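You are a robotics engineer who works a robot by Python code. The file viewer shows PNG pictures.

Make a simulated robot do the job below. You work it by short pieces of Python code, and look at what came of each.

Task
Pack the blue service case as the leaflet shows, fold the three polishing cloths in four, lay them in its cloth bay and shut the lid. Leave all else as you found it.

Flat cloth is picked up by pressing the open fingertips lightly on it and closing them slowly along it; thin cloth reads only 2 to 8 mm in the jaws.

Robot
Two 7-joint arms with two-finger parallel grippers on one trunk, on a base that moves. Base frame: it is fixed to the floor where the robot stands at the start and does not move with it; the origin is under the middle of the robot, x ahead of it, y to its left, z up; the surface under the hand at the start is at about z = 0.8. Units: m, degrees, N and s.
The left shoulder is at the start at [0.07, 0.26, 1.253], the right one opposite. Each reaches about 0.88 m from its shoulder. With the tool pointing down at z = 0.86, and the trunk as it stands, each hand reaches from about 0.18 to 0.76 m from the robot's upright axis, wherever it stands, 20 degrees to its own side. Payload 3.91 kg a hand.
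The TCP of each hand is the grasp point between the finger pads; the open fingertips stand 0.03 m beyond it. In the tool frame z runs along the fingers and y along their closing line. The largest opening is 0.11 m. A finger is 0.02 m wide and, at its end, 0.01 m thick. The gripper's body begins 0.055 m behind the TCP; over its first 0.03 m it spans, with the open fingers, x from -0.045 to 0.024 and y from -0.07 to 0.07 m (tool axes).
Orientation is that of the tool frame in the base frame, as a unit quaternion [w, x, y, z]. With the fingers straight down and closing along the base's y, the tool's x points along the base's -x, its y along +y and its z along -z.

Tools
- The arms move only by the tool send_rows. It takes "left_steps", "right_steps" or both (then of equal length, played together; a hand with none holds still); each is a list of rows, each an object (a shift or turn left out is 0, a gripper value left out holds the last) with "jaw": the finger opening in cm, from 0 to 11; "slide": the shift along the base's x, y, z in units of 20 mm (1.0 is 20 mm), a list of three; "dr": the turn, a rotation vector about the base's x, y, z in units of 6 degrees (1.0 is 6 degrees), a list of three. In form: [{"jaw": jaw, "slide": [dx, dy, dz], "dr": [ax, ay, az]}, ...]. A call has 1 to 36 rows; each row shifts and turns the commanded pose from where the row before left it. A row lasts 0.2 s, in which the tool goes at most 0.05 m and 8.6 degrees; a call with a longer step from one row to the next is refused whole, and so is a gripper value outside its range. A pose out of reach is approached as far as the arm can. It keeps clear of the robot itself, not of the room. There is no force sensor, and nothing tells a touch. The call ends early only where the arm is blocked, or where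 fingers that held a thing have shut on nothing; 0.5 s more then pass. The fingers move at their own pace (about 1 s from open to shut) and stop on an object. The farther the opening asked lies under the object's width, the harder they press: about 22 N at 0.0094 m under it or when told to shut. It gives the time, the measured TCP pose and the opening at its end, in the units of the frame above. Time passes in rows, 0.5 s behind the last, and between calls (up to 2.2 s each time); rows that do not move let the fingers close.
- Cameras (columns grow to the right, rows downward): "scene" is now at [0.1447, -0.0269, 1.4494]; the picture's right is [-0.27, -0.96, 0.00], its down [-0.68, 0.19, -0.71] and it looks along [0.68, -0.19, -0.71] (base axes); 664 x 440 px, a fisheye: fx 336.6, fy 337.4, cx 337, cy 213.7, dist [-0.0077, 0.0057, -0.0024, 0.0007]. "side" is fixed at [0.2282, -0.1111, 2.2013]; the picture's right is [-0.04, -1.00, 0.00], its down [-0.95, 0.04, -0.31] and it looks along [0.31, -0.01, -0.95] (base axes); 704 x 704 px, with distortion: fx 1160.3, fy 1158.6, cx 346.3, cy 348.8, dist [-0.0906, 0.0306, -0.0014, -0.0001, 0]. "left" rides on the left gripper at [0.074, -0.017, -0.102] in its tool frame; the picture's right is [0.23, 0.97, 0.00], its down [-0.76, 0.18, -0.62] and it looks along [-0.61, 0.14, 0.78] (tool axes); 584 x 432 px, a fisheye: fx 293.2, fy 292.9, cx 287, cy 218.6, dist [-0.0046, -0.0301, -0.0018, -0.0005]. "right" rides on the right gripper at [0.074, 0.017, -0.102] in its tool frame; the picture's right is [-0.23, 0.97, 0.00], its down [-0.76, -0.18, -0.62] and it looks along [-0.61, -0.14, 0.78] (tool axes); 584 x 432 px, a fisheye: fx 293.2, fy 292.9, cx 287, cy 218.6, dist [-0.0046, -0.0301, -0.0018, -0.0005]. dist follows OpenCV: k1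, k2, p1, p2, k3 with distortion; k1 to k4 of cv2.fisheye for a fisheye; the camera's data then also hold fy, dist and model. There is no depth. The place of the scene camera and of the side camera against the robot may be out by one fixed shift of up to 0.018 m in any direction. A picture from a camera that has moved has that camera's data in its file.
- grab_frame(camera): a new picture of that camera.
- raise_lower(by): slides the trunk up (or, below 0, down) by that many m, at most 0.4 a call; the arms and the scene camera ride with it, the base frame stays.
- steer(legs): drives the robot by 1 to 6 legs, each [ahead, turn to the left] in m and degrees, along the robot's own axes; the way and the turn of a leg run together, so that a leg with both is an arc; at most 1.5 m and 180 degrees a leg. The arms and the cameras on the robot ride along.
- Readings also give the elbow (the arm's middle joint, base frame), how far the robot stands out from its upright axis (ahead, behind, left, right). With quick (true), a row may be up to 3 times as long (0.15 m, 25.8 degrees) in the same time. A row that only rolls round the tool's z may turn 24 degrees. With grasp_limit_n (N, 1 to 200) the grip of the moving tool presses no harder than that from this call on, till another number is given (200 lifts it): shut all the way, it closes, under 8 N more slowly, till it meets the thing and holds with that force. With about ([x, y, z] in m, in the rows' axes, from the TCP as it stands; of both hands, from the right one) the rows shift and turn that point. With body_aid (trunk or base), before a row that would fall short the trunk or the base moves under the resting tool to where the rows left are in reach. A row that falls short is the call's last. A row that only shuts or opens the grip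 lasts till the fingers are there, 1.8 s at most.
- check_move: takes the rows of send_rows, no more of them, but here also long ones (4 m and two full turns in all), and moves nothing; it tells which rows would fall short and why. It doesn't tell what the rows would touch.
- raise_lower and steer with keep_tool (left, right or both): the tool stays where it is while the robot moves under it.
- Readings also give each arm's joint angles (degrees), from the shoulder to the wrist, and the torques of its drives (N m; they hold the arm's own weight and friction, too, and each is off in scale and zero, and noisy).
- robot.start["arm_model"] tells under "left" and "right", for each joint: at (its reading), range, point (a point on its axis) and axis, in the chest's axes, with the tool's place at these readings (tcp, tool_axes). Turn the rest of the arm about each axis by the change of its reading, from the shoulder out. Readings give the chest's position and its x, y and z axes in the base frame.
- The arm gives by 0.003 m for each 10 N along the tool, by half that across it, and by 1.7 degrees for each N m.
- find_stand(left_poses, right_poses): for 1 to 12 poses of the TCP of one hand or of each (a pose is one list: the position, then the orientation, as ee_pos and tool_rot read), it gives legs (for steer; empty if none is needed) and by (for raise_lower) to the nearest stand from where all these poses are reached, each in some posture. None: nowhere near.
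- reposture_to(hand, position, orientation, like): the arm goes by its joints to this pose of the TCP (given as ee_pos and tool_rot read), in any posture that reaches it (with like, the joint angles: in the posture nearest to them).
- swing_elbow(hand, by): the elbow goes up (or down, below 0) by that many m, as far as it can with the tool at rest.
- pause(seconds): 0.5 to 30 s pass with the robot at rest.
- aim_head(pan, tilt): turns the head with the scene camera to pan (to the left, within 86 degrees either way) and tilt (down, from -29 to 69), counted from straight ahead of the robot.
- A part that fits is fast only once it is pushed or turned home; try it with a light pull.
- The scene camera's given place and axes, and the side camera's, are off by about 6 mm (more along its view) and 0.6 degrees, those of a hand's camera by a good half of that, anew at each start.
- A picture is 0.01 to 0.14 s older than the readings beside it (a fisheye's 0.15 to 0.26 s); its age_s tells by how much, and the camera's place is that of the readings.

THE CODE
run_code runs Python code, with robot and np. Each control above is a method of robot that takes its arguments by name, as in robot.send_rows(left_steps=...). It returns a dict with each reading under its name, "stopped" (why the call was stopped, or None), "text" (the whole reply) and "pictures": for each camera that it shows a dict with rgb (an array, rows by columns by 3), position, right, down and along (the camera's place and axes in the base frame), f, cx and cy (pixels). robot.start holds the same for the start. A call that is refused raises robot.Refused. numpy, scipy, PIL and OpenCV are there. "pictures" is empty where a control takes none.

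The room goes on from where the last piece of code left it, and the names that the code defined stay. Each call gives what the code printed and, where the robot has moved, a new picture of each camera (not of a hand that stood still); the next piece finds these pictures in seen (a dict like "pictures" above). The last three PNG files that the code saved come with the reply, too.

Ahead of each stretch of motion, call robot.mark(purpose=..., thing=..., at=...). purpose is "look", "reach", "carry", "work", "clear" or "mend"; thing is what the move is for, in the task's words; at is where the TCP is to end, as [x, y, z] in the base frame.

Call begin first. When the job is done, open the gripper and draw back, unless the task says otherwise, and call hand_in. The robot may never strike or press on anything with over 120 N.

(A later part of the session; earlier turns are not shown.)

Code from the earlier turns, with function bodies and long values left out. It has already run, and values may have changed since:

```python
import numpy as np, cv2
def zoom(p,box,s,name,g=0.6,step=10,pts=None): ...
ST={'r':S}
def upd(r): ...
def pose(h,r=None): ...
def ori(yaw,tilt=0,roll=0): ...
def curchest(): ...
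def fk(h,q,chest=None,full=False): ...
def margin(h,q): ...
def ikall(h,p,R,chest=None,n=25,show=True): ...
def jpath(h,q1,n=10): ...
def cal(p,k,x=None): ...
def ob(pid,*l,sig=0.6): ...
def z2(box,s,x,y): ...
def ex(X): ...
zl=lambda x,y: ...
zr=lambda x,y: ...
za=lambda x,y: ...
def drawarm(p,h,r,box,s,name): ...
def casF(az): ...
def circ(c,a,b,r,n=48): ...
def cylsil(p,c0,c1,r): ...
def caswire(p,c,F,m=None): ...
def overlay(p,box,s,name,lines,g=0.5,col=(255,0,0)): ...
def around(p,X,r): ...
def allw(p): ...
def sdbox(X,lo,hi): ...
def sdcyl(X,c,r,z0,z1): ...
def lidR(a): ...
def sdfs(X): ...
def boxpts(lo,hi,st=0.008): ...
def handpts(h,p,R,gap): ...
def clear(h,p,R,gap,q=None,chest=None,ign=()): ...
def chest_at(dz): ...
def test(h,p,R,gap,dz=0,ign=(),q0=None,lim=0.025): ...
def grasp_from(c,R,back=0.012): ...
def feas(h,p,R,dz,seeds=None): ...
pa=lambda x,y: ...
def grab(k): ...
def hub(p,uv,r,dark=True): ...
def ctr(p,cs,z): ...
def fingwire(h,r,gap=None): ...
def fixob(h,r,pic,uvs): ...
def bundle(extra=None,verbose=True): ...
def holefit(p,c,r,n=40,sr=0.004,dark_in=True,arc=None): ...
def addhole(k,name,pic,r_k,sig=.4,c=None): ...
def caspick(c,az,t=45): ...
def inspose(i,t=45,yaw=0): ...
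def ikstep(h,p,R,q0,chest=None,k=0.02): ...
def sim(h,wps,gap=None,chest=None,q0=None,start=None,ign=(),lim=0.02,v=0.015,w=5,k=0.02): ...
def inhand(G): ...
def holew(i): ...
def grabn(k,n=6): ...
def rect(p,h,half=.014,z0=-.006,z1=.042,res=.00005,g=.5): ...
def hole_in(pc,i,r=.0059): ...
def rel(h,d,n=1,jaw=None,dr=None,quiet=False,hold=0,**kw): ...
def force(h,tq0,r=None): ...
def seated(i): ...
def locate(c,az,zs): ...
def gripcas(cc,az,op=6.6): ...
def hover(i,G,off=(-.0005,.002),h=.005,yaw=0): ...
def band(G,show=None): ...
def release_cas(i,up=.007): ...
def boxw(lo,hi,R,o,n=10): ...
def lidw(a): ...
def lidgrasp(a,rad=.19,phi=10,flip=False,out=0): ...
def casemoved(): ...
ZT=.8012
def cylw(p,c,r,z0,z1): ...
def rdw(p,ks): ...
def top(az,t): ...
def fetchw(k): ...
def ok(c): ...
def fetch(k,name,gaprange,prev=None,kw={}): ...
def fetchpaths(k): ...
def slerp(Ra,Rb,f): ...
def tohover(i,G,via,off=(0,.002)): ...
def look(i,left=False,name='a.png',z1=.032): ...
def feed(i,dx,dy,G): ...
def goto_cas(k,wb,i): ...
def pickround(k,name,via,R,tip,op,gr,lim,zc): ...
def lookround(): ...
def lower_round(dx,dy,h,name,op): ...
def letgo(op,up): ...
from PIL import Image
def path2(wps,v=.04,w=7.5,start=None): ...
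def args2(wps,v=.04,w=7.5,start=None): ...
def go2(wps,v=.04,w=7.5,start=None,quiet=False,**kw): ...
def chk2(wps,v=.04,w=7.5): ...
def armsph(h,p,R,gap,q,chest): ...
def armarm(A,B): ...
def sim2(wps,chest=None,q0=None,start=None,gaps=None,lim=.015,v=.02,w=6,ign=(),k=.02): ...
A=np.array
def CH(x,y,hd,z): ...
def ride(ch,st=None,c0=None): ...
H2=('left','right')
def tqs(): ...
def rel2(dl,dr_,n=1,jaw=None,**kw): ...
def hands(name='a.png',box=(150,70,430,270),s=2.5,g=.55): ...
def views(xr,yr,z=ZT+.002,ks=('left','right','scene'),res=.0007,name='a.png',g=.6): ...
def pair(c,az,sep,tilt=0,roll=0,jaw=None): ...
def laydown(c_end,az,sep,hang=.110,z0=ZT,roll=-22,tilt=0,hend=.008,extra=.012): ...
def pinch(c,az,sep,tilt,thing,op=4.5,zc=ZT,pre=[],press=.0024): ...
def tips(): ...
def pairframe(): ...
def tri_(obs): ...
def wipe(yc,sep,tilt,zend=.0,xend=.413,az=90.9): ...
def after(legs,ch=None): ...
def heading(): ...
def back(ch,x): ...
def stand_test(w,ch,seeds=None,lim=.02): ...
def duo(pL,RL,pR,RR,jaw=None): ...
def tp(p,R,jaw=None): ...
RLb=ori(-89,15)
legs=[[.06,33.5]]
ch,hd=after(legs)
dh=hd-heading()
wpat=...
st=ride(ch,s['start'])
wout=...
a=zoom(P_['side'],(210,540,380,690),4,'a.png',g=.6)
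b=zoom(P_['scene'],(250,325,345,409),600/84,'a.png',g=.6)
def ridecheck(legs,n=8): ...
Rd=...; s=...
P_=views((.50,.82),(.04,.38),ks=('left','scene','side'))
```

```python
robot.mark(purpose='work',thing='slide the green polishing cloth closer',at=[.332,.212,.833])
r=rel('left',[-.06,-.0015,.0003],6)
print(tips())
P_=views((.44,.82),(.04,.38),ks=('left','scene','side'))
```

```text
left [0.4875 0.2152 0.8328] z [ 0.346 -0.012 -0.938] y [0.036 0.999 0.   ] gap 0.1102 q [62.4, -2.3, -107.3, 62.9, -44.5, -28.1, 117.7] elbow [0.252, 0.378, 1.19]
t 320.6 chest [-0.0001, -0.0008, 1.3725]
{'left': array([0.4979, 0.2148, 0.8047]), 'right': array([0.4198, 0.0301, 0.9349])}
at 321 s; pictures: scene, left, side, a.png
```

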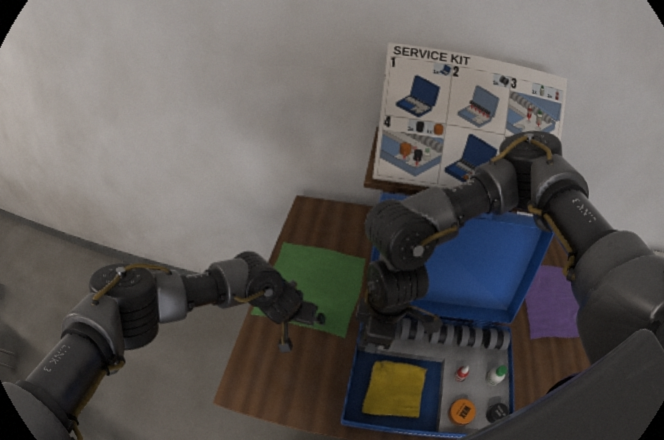

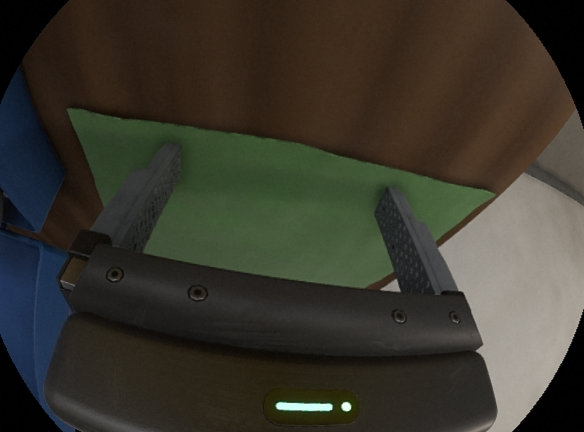

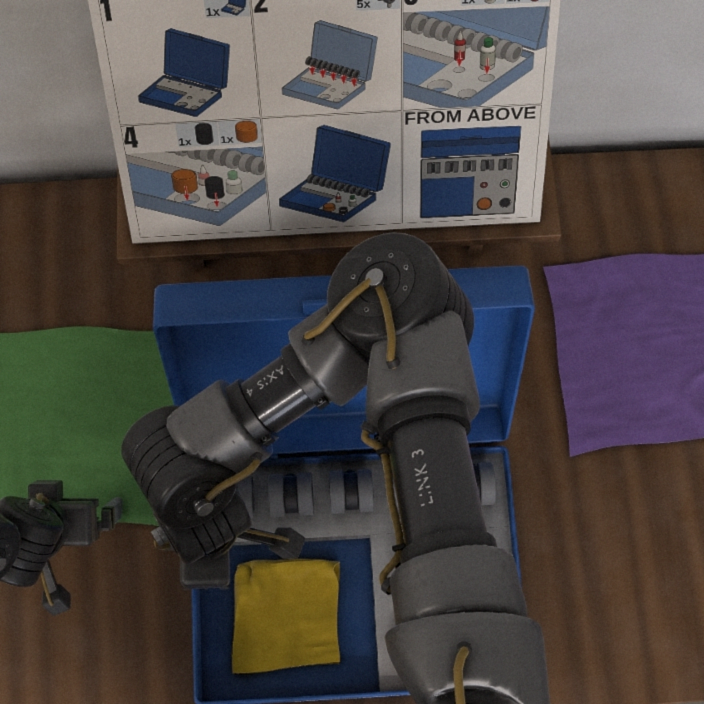

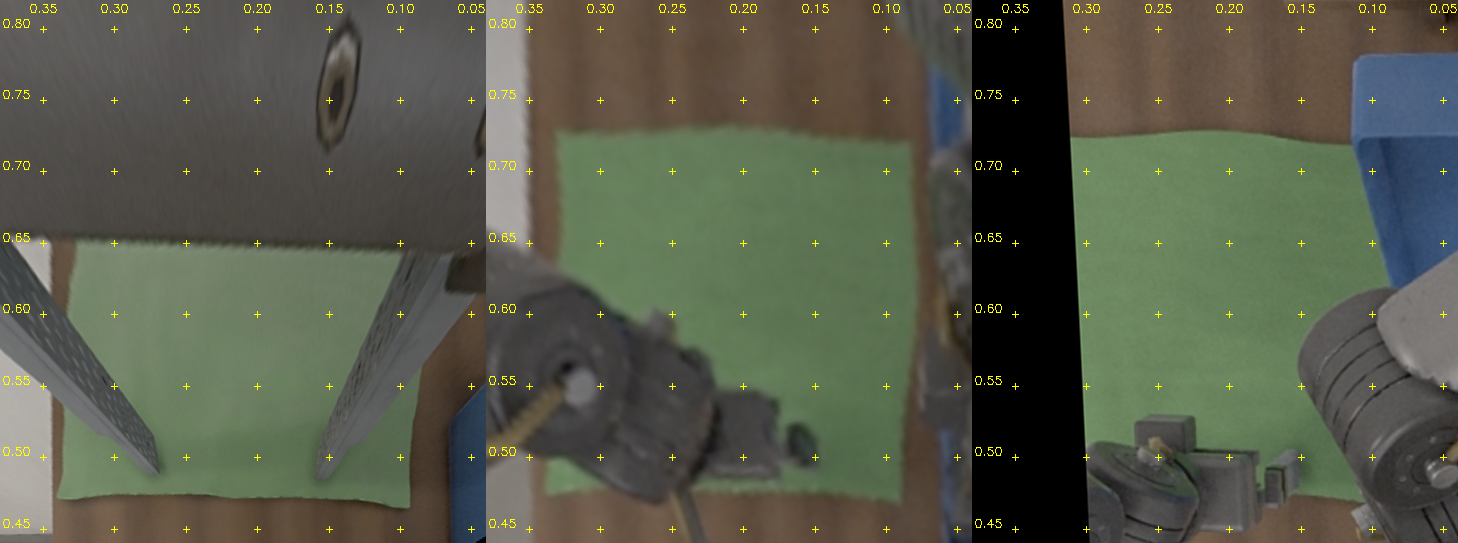

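```python
r=rel('left',[-.155,-.002,.0004],9); print(tips())
if not r['stopped']:
    t=tips()['left']
    w=[(tp(t+[.002,0,.022],Rd),None,.012),(tp([.39,.27,ZT+.06],ori(-45,10),4.5),tp([.43,.085,.925],ori(90.5,3))),pair([.441,.211,ZT+.06],90.5,.198)]
    s=sim2(w)
    if ok(chk2(w,w=8)):
        robot.mark(purpose='reach',thing='green polishing cloth',at=[.441,.112,.831])
        r=go2(w,w=8)
P_=views((.28,.60),(.04,.38))
```

```text
left [0.3331 0.2134 0.8328] z [ 0.346 -0.012 -0.938] y [0.036 0.999 0.   ] gap 0.1102 q [58.6, 11.3, -111.4, 97.8, -48.3, -49.6, 132.8] elbow [0.196, 0.451, 1.167]
t 322.9 chest [-0.0001, -0.0006, 1.3728]
{'left': array([0.3435, 0.213 , 0.8047]), 'right': array([0.4198, 0.0302, 0.9349])}
left n 18 ikerr 0.0000 margin 23@17 qend [  77.    2. -116.   67.  -61.   -3.   40.] | fing-table 11@0
right n 18 ikerr 0.0000 margin 14@0 qend [  74.   13. -113.   94.  -64.  -17.  108.] | 
  arm-arm 59 mm ('j5', 'j5') @17
14 every row is in reach
left [0.4387 0.3095 0.8882] z [-0.003  0.003 -1.   ] y [ 1.     0.008 -0.003] gap 0.0446 q [80.9, -0.6, -126.7, 69.5, -52.8, 3.3, 46.6] elbow [0.28, 0.411, 1.295]
right [0.4431 0.1121 0.8915] z [ 0. -0. -1.] y [-1.    -0.007  0.   ] gap 0.0446 q [72.6, 14.0, -109.6, 93.5, -67.0, -18.3, 106.4] elbow [0.527, -0.086, 1.251]
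t 326.8 chest [0.0006, -0.0003, 1.3726]
at 327 s; pictures: scene, right, left, side, a.png
```

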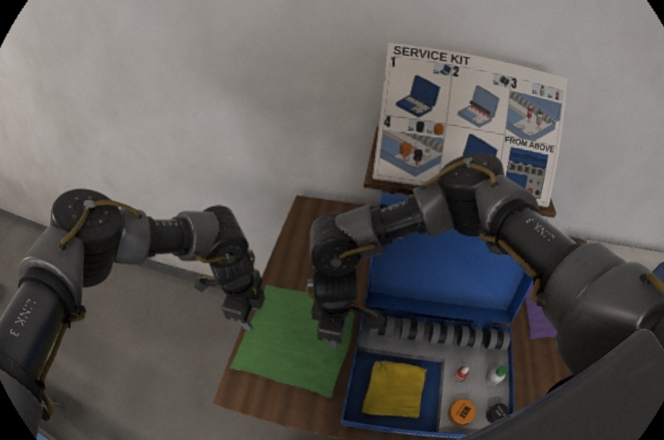

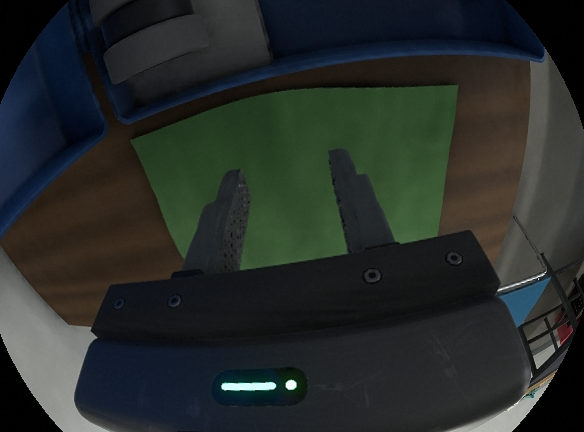

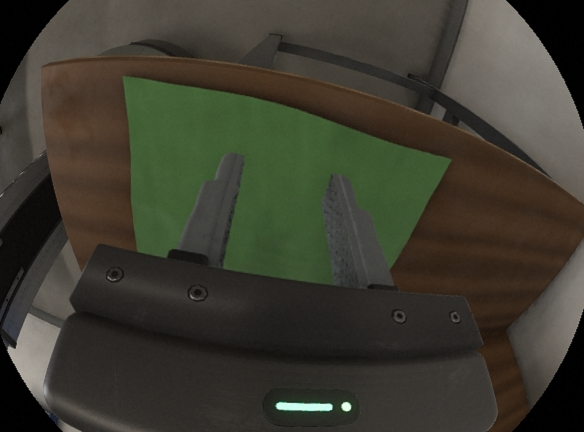

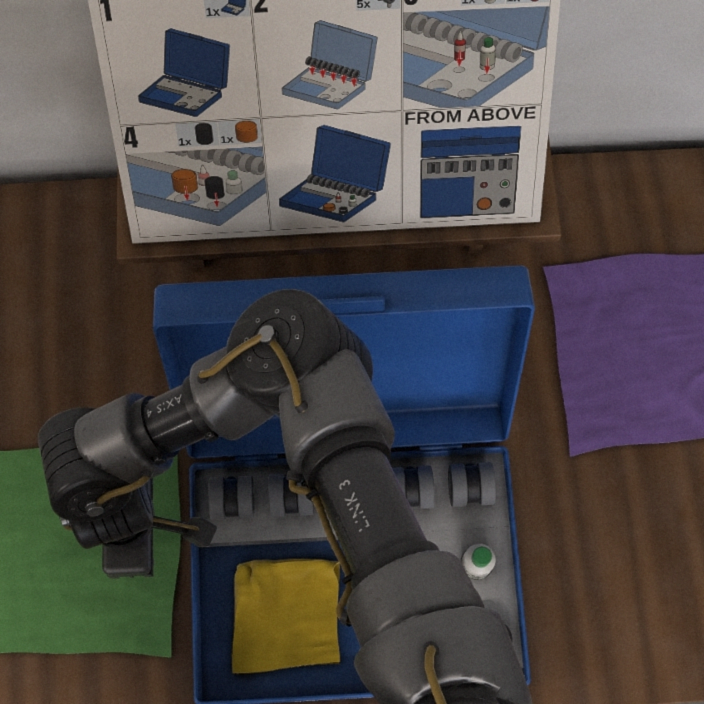

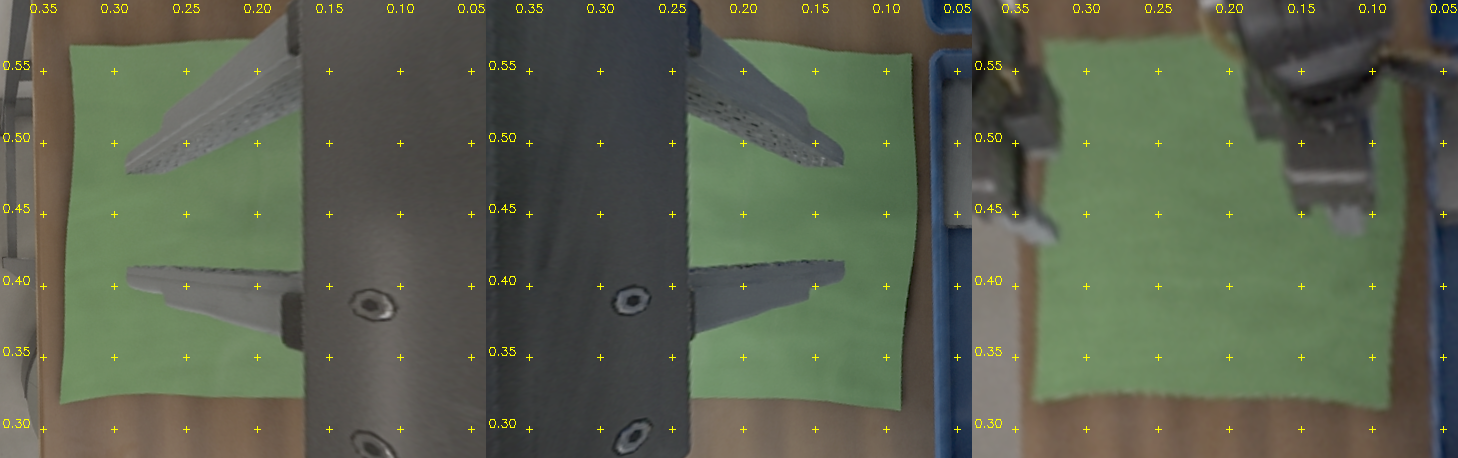

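```python
C1=[.4435,.206]; r=pinch(C1,88.3,.199,0,'green polishing cloth',press=.002)
P_=views((.28,.60),(.04,.38)); hands('b.png')
```

```text
left n 5 ikerr 0.0000 margin 19@4 qend [  71.   -4. -124.   53.  -53.    2.   34.] | fing-table -2@4
right n 5 ikerr 0.0000 margin 18@0 qend [  66.   13. -111.   84.  -61.  -21.  100.] | fing-table -2@4
  arm-arm 54 mm ('j5', 'j5') @0
6 every row is in reach
left lag [0.2 0.  2.1] tip [0.4467 0.3056 0.8013]
right lag [-0.4 -0.   2.3] tip [0.4401 0.1065 0.8015]
None 342.4 gaps 0.0029 0.0029
at 342 s; pictures: scene, right, left, side, a.png, b.png
```

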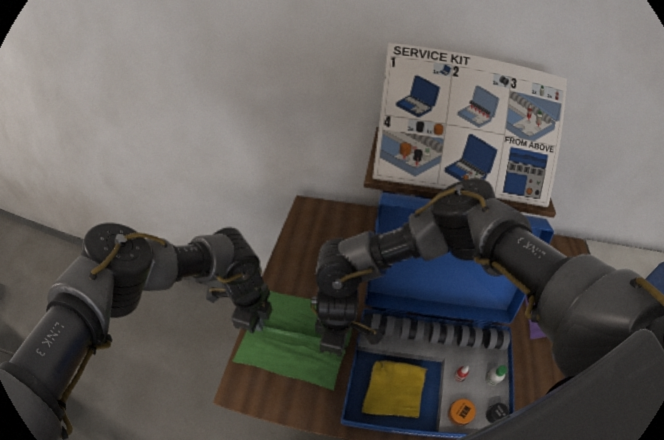

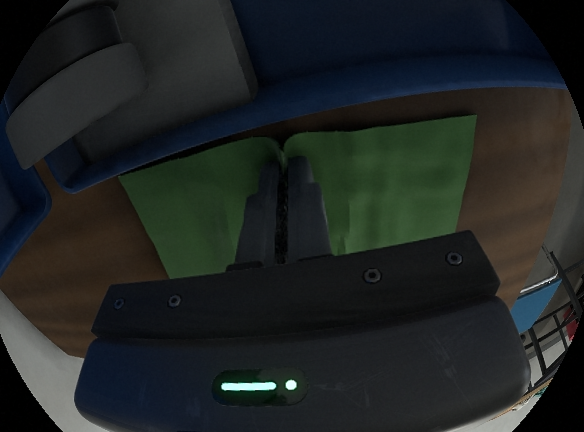

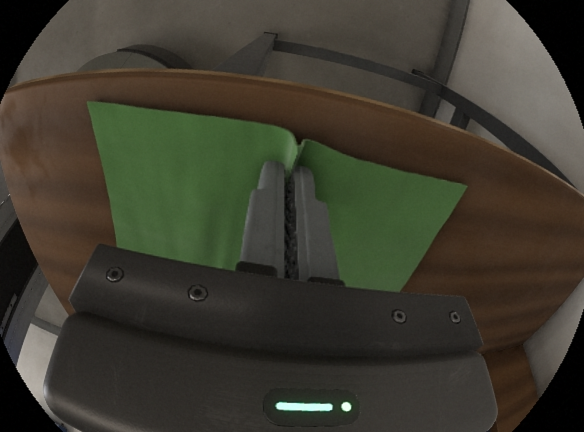

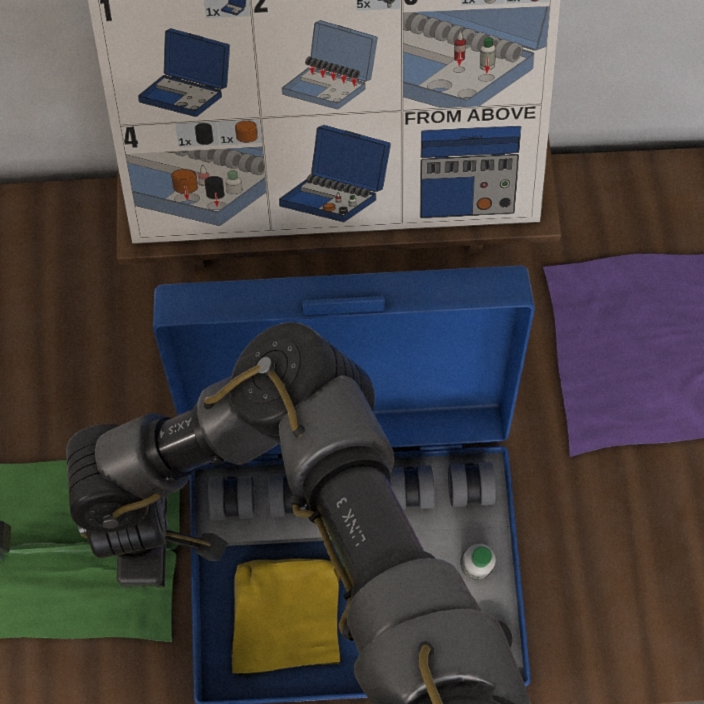

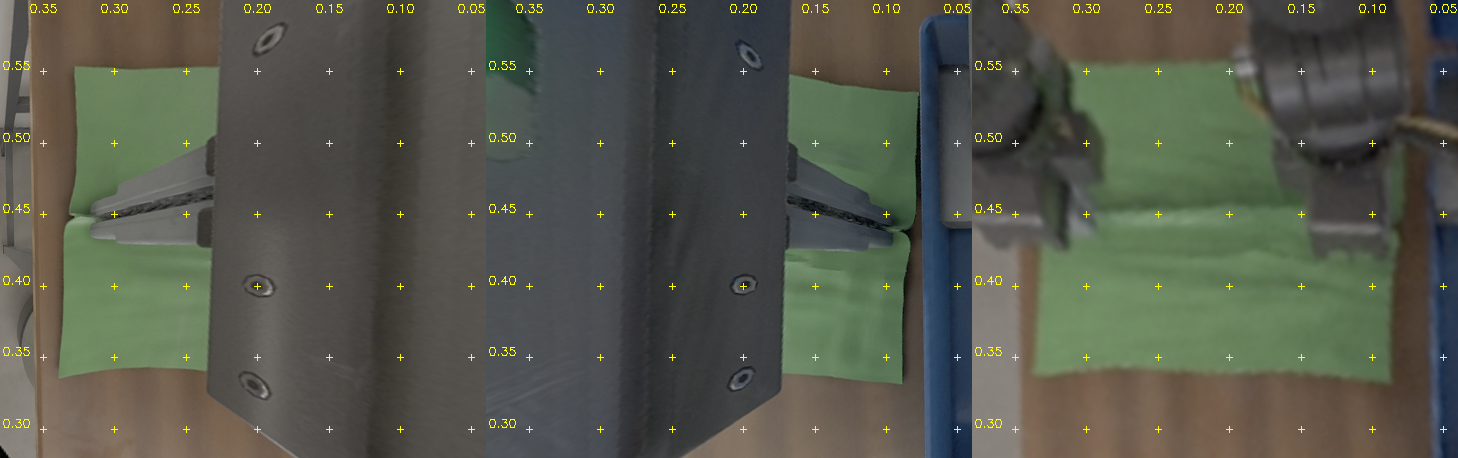

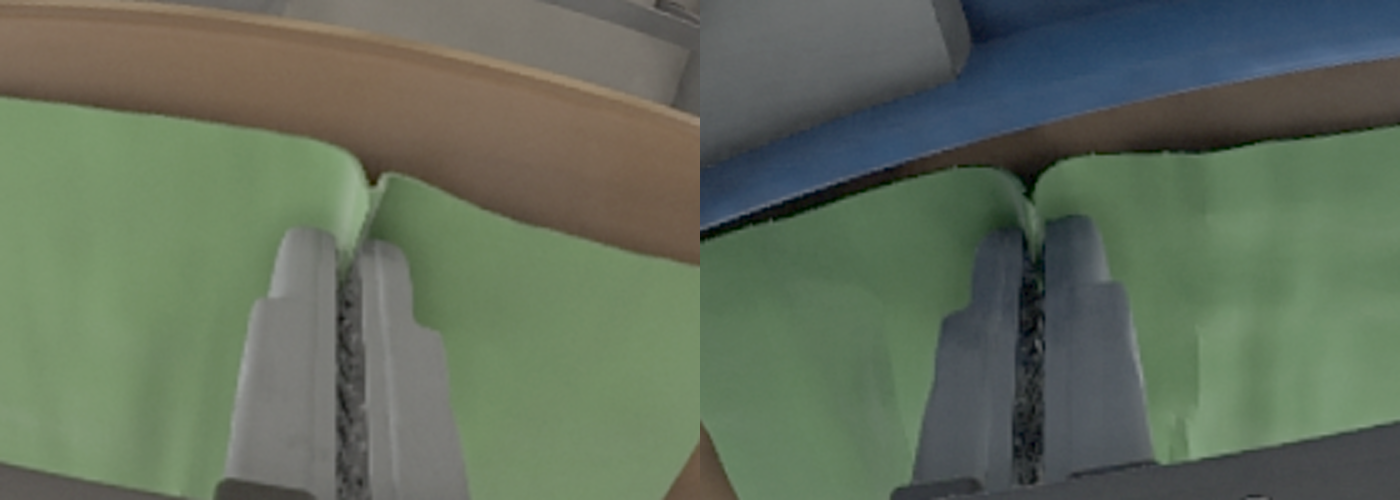

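```python
SEP=.1992
wl=laydown([.368,.220],78,SEP+.001)
w=[pair([*C1,ZT+.03],88.3,SEP)+(.012,),pair([.455,.204,ZT+.08],86,SEP)+(.02,),pair([.482,.197,ZT+.124],80,SEP+.001)+(.02,),wl[0][:2]+(.008,),(None,None)]+wl[1:]
s=sim2(w)
if ok(chk2(w)):
    robot.mark(purpose='work',thing='fold the green polishing cloth in half',at=w[-1][1][0].tolist())
    r=go2(w)
P_=views((.28,.56),(.03,.38))
a=zoom(P_['left'],(270,110,450,230),4,'b.png',g=.5); b=zoom(P_['right'],(130,100,310,220),4,'b.png',g=.4)
Image.fromarray(np.hstack([a,b])).save('b.png')
```

```text
left n 21 ikerr 0.0000 margin 14@8 qend [  64.   23. -113.   91.  -34.  -32.   15.] | fing-table 4@20
right n 21 ikerr 0.0000 margin 3@20 qend [  64.  -12. -126.   90.  -81.  -36.  155.] | fing-table 4@20
  arm-arm 42 mm ('wrist', 'j5') @20
25 every row is in reach
left [0.3781 0.3219 0.835 ] z [ 0.363 -0.076 -0.929] y [ 0.909 -0.189  0.371] gap 0.0029 q [69.9, 19.3, -124.0, 91.6, -28.1, -29.8, 21.9] elbow [0.19, 0.51, 1.231]
right [0.3363 0.1242 0.8353] z [ 0.361 -0.084 -0.929] y [-0.909  0.192 -0.371] gap 0.0029 q [64.7, -12.6, -127.3, 89.5, -80.3, -35.4, 154.5] elbow [0.418, 0.048, 1.201]
t 348.6 chest [0.0007, -0.0005, 1.3731]
at 349 s; pictures: scene, right, left, side, a.png, b.png
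```

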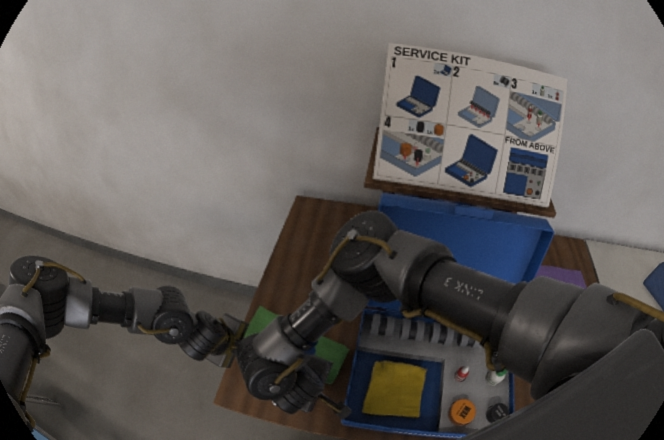

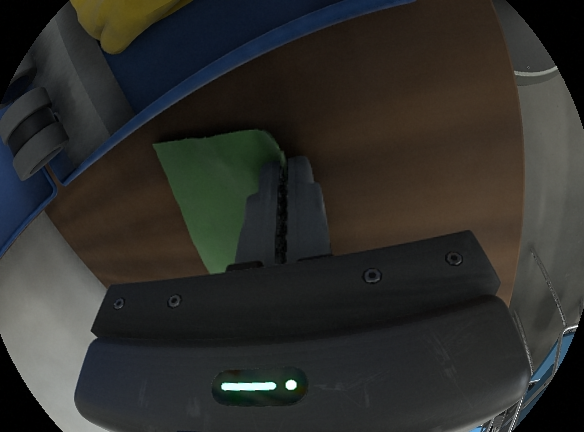

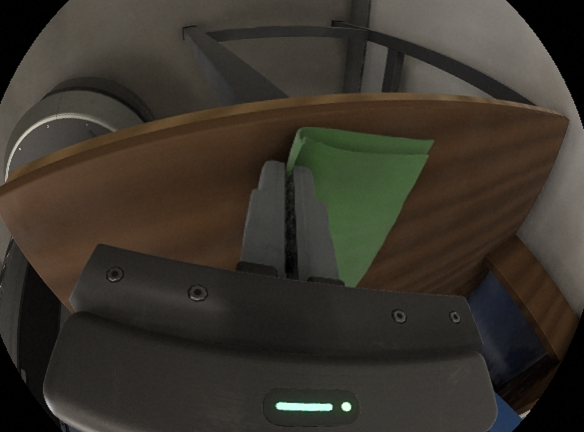

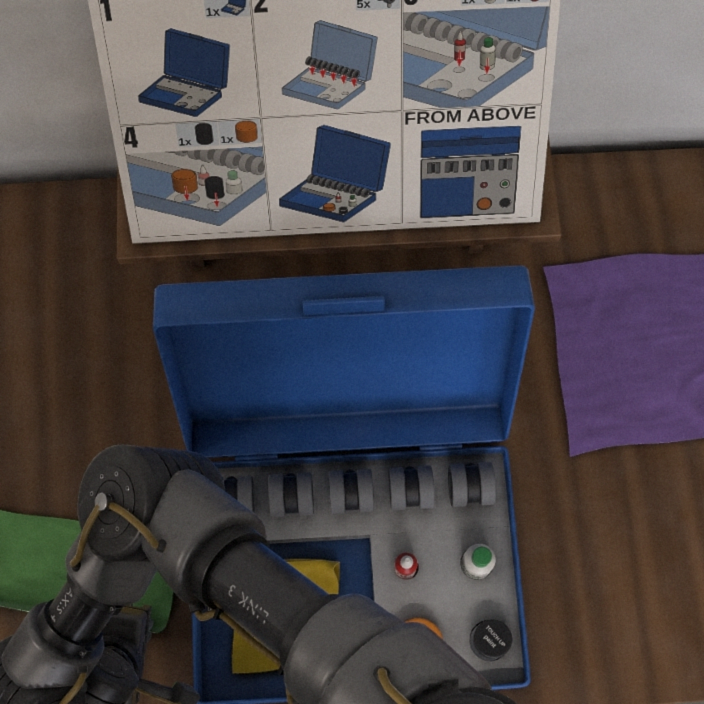

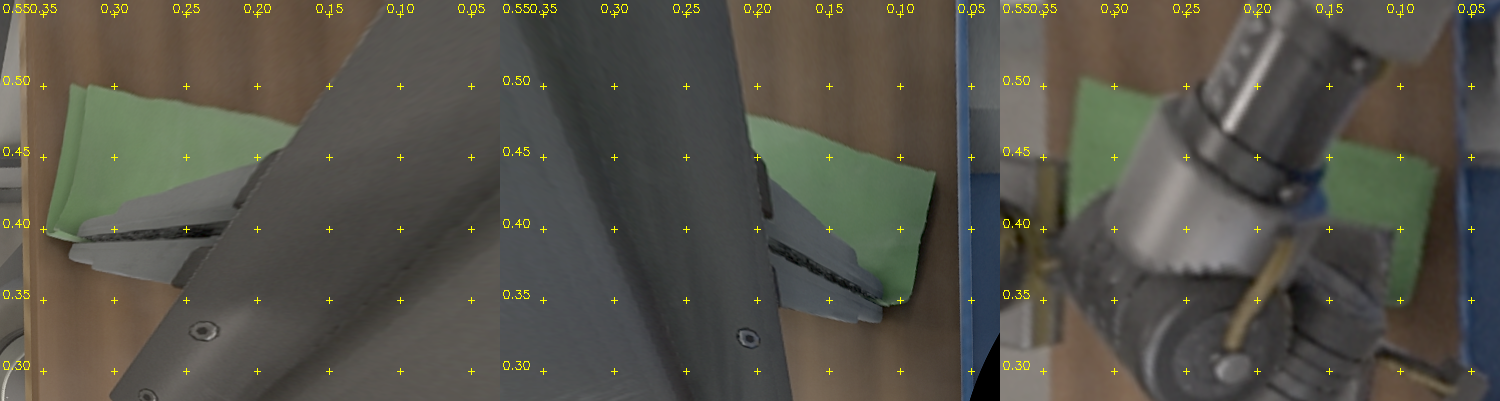

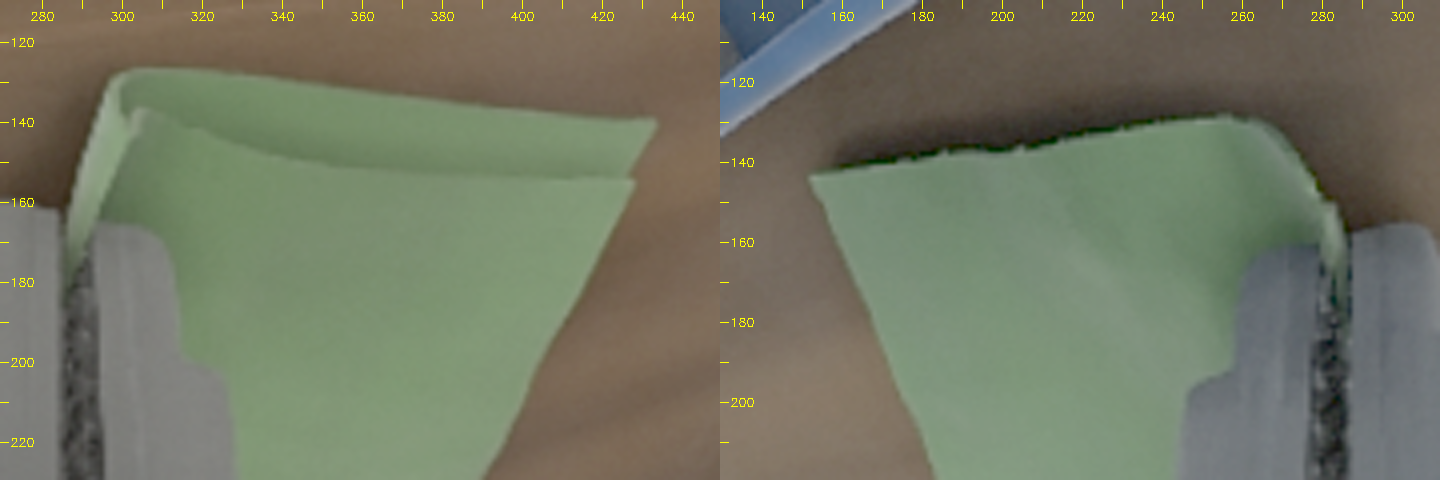

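```python
w=[pair([.356,.2225,ZT+.022],78,SEP,0,-22,3.2)+(.012,),pair([.375,.217,ZT+.05],95,.19,4,-10,4.5),pair([.40,.212,ZT+.06],135,.14,10,0),pair([.412,.212,ZT+.05],168,.074,15)]
s=sim2(w,gaps={'left':.03,'right':.03})
if ok(chk2(w,w=8)):
    robot.mark(purpose='clear',thing='green polishing cloth',at=w[0][1][0].tolist())
    r=upd(robot.send_rows(left_steps=[{'jaw':2.4}],right_steps=[{'jaw':2.4}]))
    robot.mark(purpose='reach',thing='green polishing cloth, middle of the strip',at=w[-1][1][0].tolist())
    r=go2(w,w=8)
    P_=views((.28,.56),(.03,.38),z=ZT+.004)
```

```text
left n 20 ikerr 0.0000 margin 19@19 qend [ 60.  11. -97.  95. -65. -40. 125.] | fing-table 4@0
right n 20 ikerr 0.0000 margin 0@1 qend [  76.    2. -119.   66.  -53.   13.   18.] | fing-table 4@0
  arm-arm 38 mm ('body', 'body') @19
16 every row is in reach
left [0.3671 0.2213 0.8803] z [ 0.255 -0.057 -0.965] y [ 0.211  0.978 -0.002] gap 0.045 q [63.8, 10.5, -103.3, 96.4, -61.0, -37.6, 127.5] elbow [0.217, 0.455, 1.199]
right [0.4545 0.2031 0.8795] z [-0.255  0.055 -0.965] y [-0.209 -0.978 -0.   ] gap 0.0446 q [78.8, 0.1, -126.4, 67.7, -46.2, 16.4, 23.3] elbow [0.498, -0.003, 1.281]
t 353.3 chest [0.0003, -0.0006, 1.3724]
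at 353 s; pictures: scene, right, left, side, a.png
```

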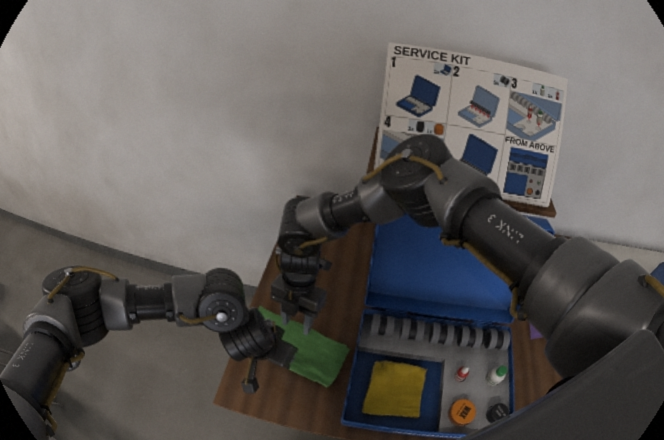

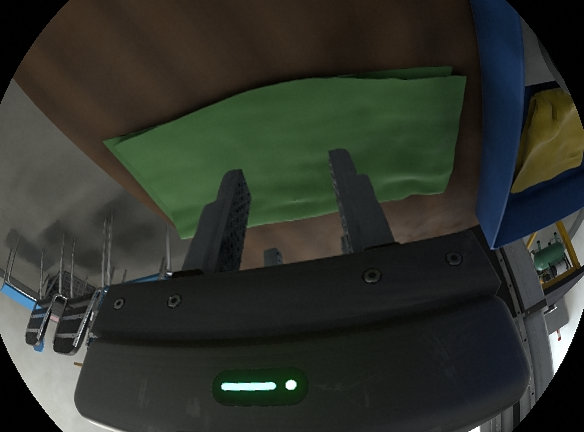

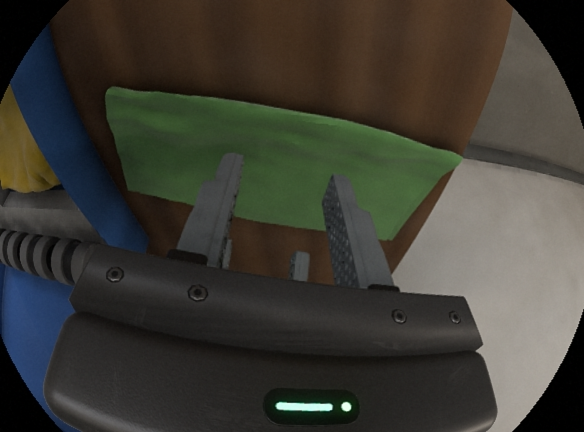

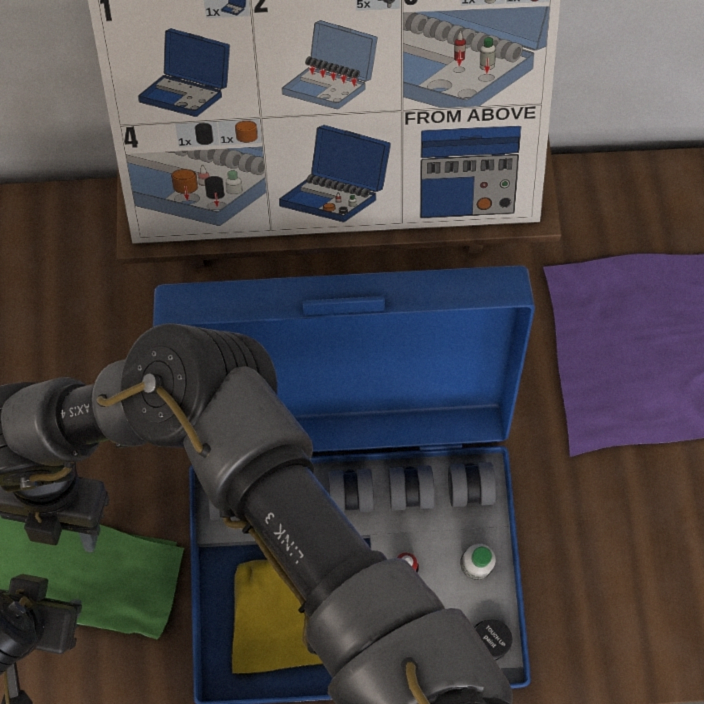

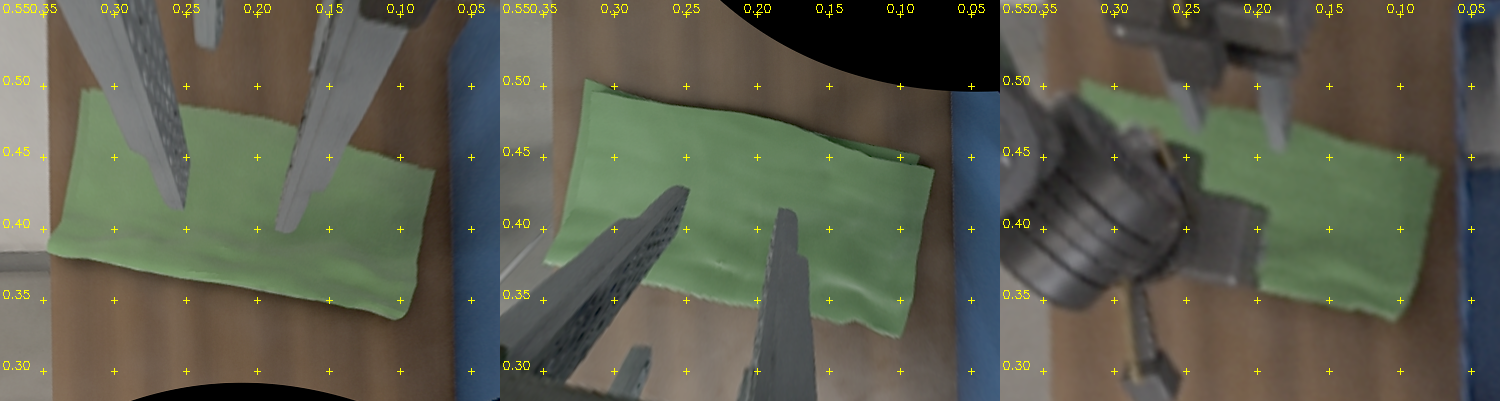

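```python
def pinch(c,az,sep,tilt,thing,op=4.5,zc=ZT,pre=[],press=.0024):
    h0=.0075*np.sin(np.radians(tilt)); P=lambda z:pair([c[0],c[1],zc+h0+z],az,sep,tilt,0,op)
    w=pre+[P(.02),P(.005)+(.01,),P(-press)+(.004,)]
    sim2(w)
    if not ok(chk2(w,w=8)): return
    robot.mark(purpose='reach',thing=thing,at=w[-1][1][0].tolist())
    r=go2(w,w=8,quiet=True)
    if r['stopped']: return
    lag={}
    for h,x in zip(H2,w[-1]): p,R=pose(h); lag[h]=p-x[0]; print(h,'lag',((p-x[0])*1000).round(1),'tip',(p+R[:,2]*.03).round(4))
    if min(l[2] for l in lag.values())<.0012: print('contact unsure'); return
    robot.mark(purpose='work',thing='pinch the '+thing,at=w[-1][1][0].tolist())
    rows=[{'jaw':float(j)} for j in (3.9,3.3,2.7,2.1,1.5,.9,0)]
    r=upd(robot.send_rows(left_steps=rows,right_steps=rows)); print(r['stopped'],r['t'],'gaps',r['left_finger_gap'],r['right_finger_gap'])
    return r
C2=[.4145,.2085]; S2=.0735
r=pinch(C2,168.4,S2,15,'green polishing cloth')
P_=views((.28,.56),(.03,.38)); hands('b.png',box=(100,40,480,270),s=2)
```

```text
left n 4 ikerr 0.0000 margin 25@0 qend [  58.    9. -104.   87.  -53.  -39.  117.] | fing-table -3@3
right n 4 ikerr 0.0000 margin 21@0 qend [  71.   -2. -124.   56.  -48.   16.   14.] | fing-table -3@3
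  arm-arm 37 mm ('body', 'body') @1
5 every row is in reach
left lag [-0.6 -0.2  3.5] tip [0.378  0.2158 0.8043]
right lag [ 0.3 -0.6  3.9] tip [0.4508 0.2005 0.8046]
None 362.5 gaps 0.004 0.0032
at 363 s; pictures: scene, right, left, side, a.png, b.png
```

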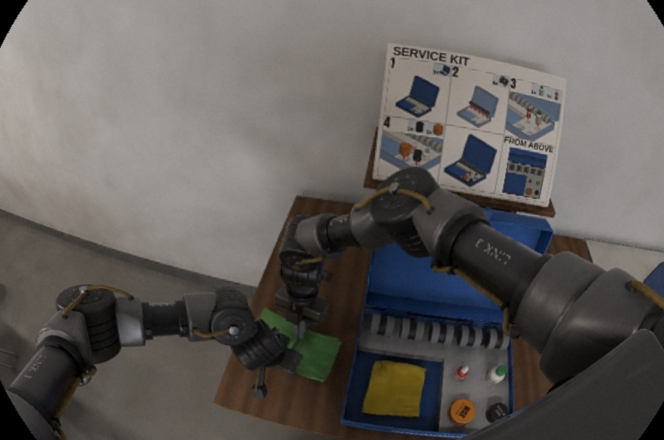

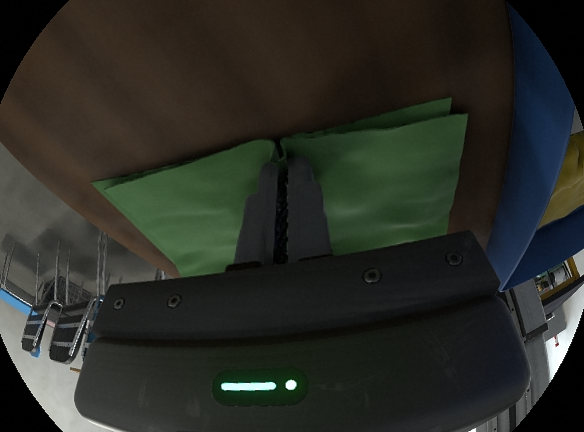

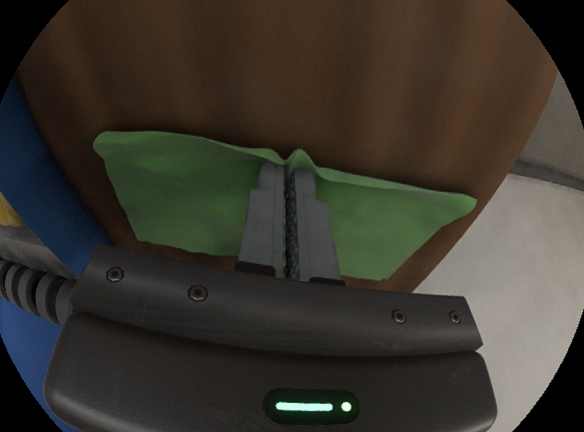

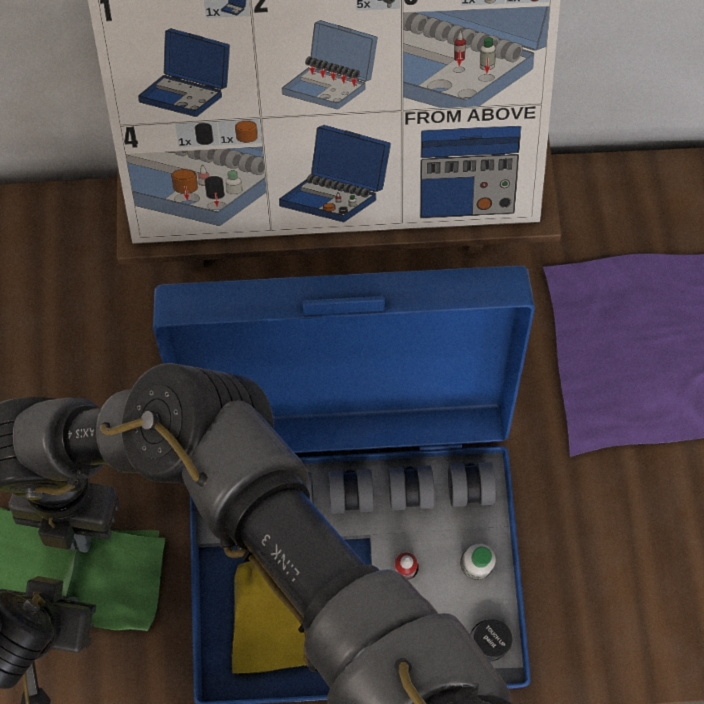

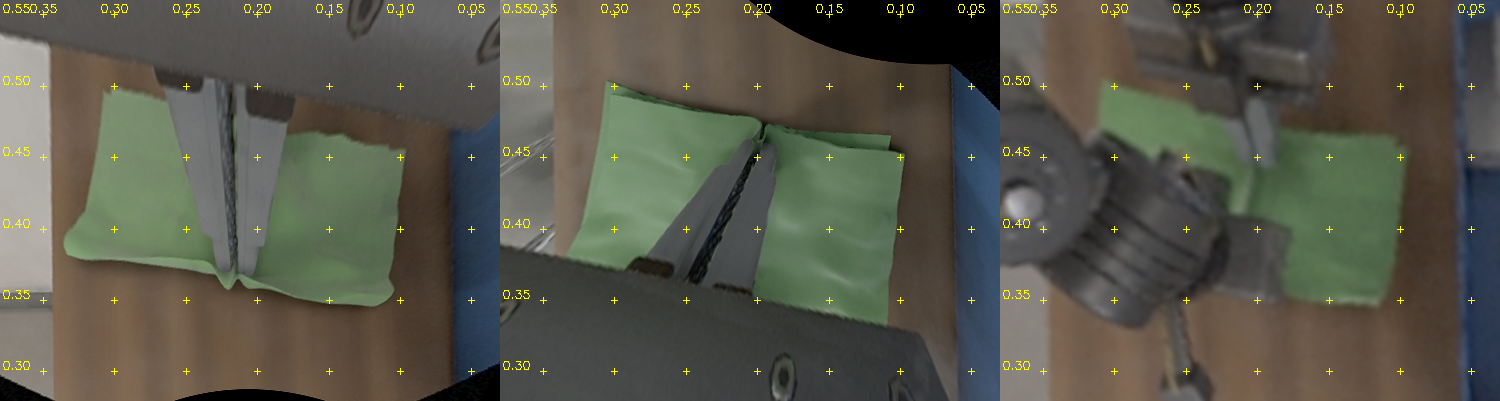

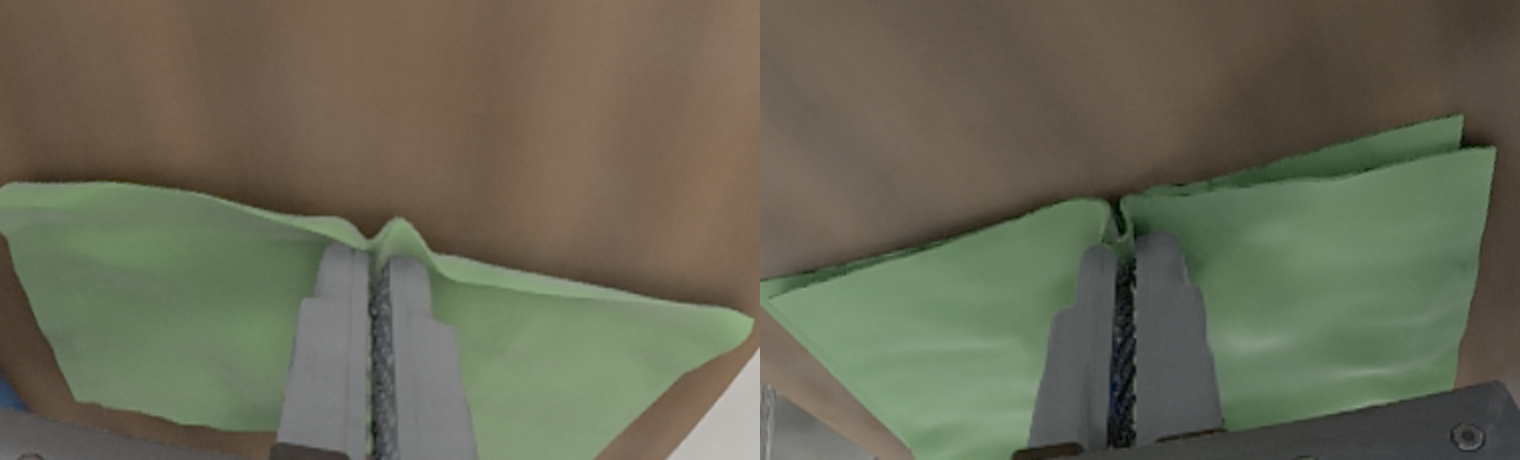

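```python
legs=[[-.06,-34]]; ch,hd=after(legs); c0=back(ch,[.212,-.047,.976])
w=[pair([*C2,ZT+.03],168.4,S2,15)+(.012,),pair([.412,.206,ZT+.09],168.4,S2,15)+(.02,),pair([.385,.192,ZT+.16],152,S2,15)+(.025,),pair(c0,90.9+34,S2,15)+(.03,)]
s=sim2(w)
if ok(chk2(w)):
    robot.mark(purpose='work',thing='fold the green polishing cloth in four',at=w[-1][1][0].tolist())
    r=go2(w)
hands('b.png',box=(150,20,430,240),s=2.7)
```

```text
left n 20 ikerr 0.0000 margin 7@19 qend [  81.    3. -112.  137.  -69.  -34.  136.] | fing-table 14@0
right n 20 ikerr 0.0000 margin 8@19 qend [  80.   10. -109.  136.  -68.  -28.  113.] | fing-table 14@0
  arm-arm 35 mm ('body', 'body') @15
17 every row is in reach
left [0.2177 0.1613 1.0014] z [ 0.142 -0.208 -0.968] y [ 0.822  0.57  -0.002] gap 0.0022 q [81.9, 2.8, -113.5, 137.1, -68.2, -33.8, 135.2] elbow [0.274, 0.429, 1.307]
right [0.2694 0.0868 1.0008] z [-0.152  0.215 -0.965] y [-0.82  -0.573  0.001] gap 0.0032 q [82.2, 9.0, -113.0, 135.3, -62.6, -29.1, 111.9] elbow [0.528, -0.049, 1.309]
t 366.5 chest [0.0004, 0.0003, 1.3728]
at 367 s; pictures: scene, right, left, side, b.png
```

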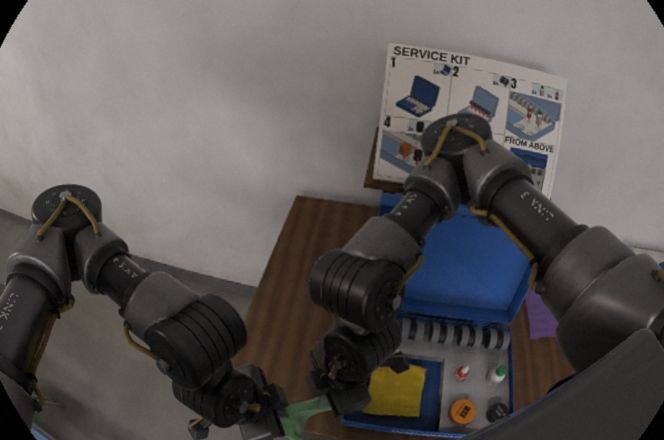

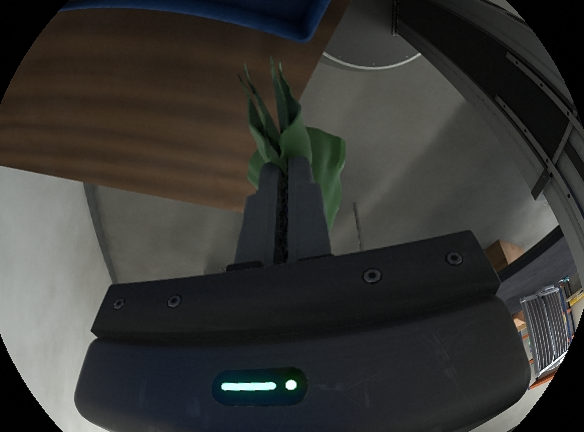

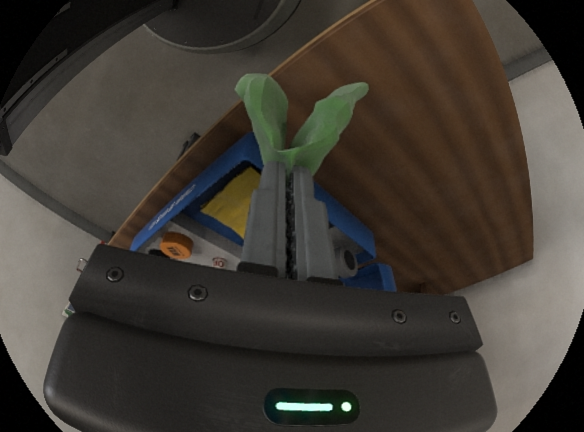

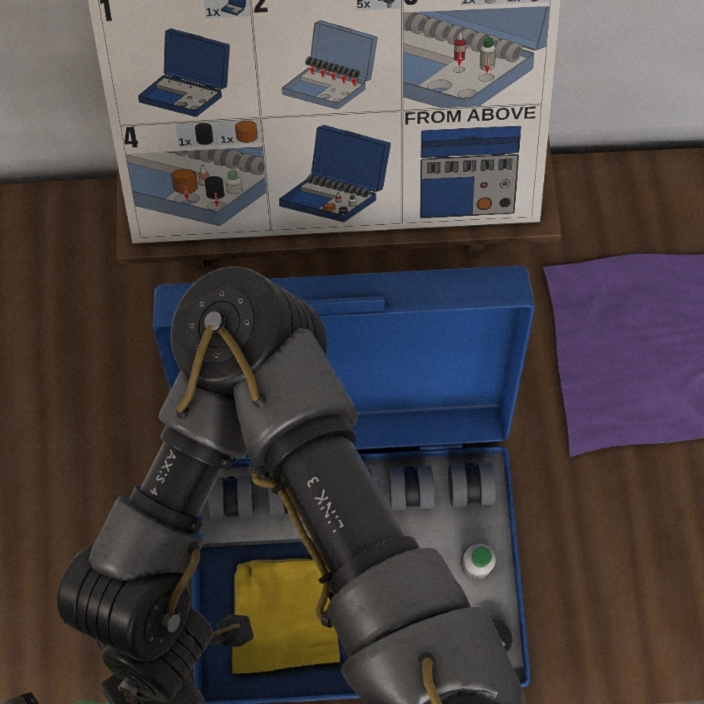

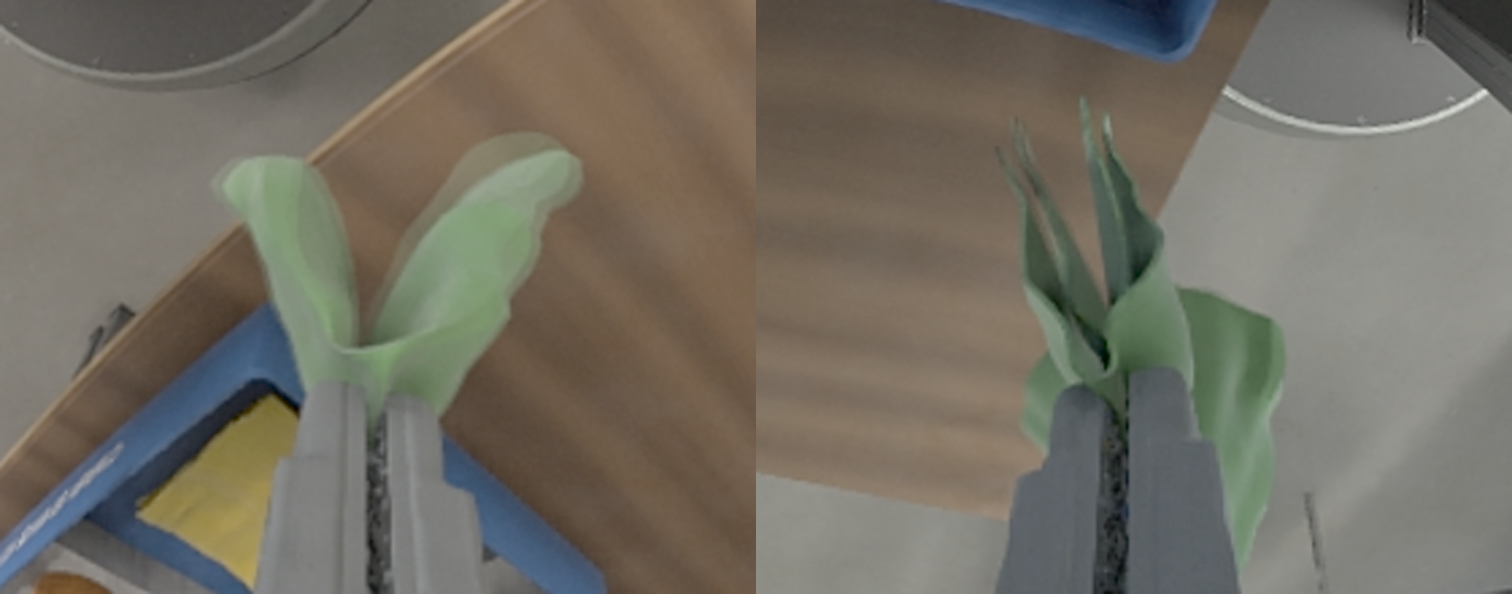

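```python
a=zoom(grab('left'),(220,50,390,200),4.4,'a.png',g=.6); b=zoom(grab('right'),(210,45,380,195),4.4,'a.png',g=.45)
Image.fromarray(np.hstack([a,b])).save('a.png')
zoom(grabn('scene',3),(240,370,370,440),8,'b.png',g=.6);
r=robot.check_move(left_steps=[{'slide':[0,0,0]}]); print(r['text'])
```

```text
every row is in reach
at 368 s; pictures: scene, side, a.png, b.png
```

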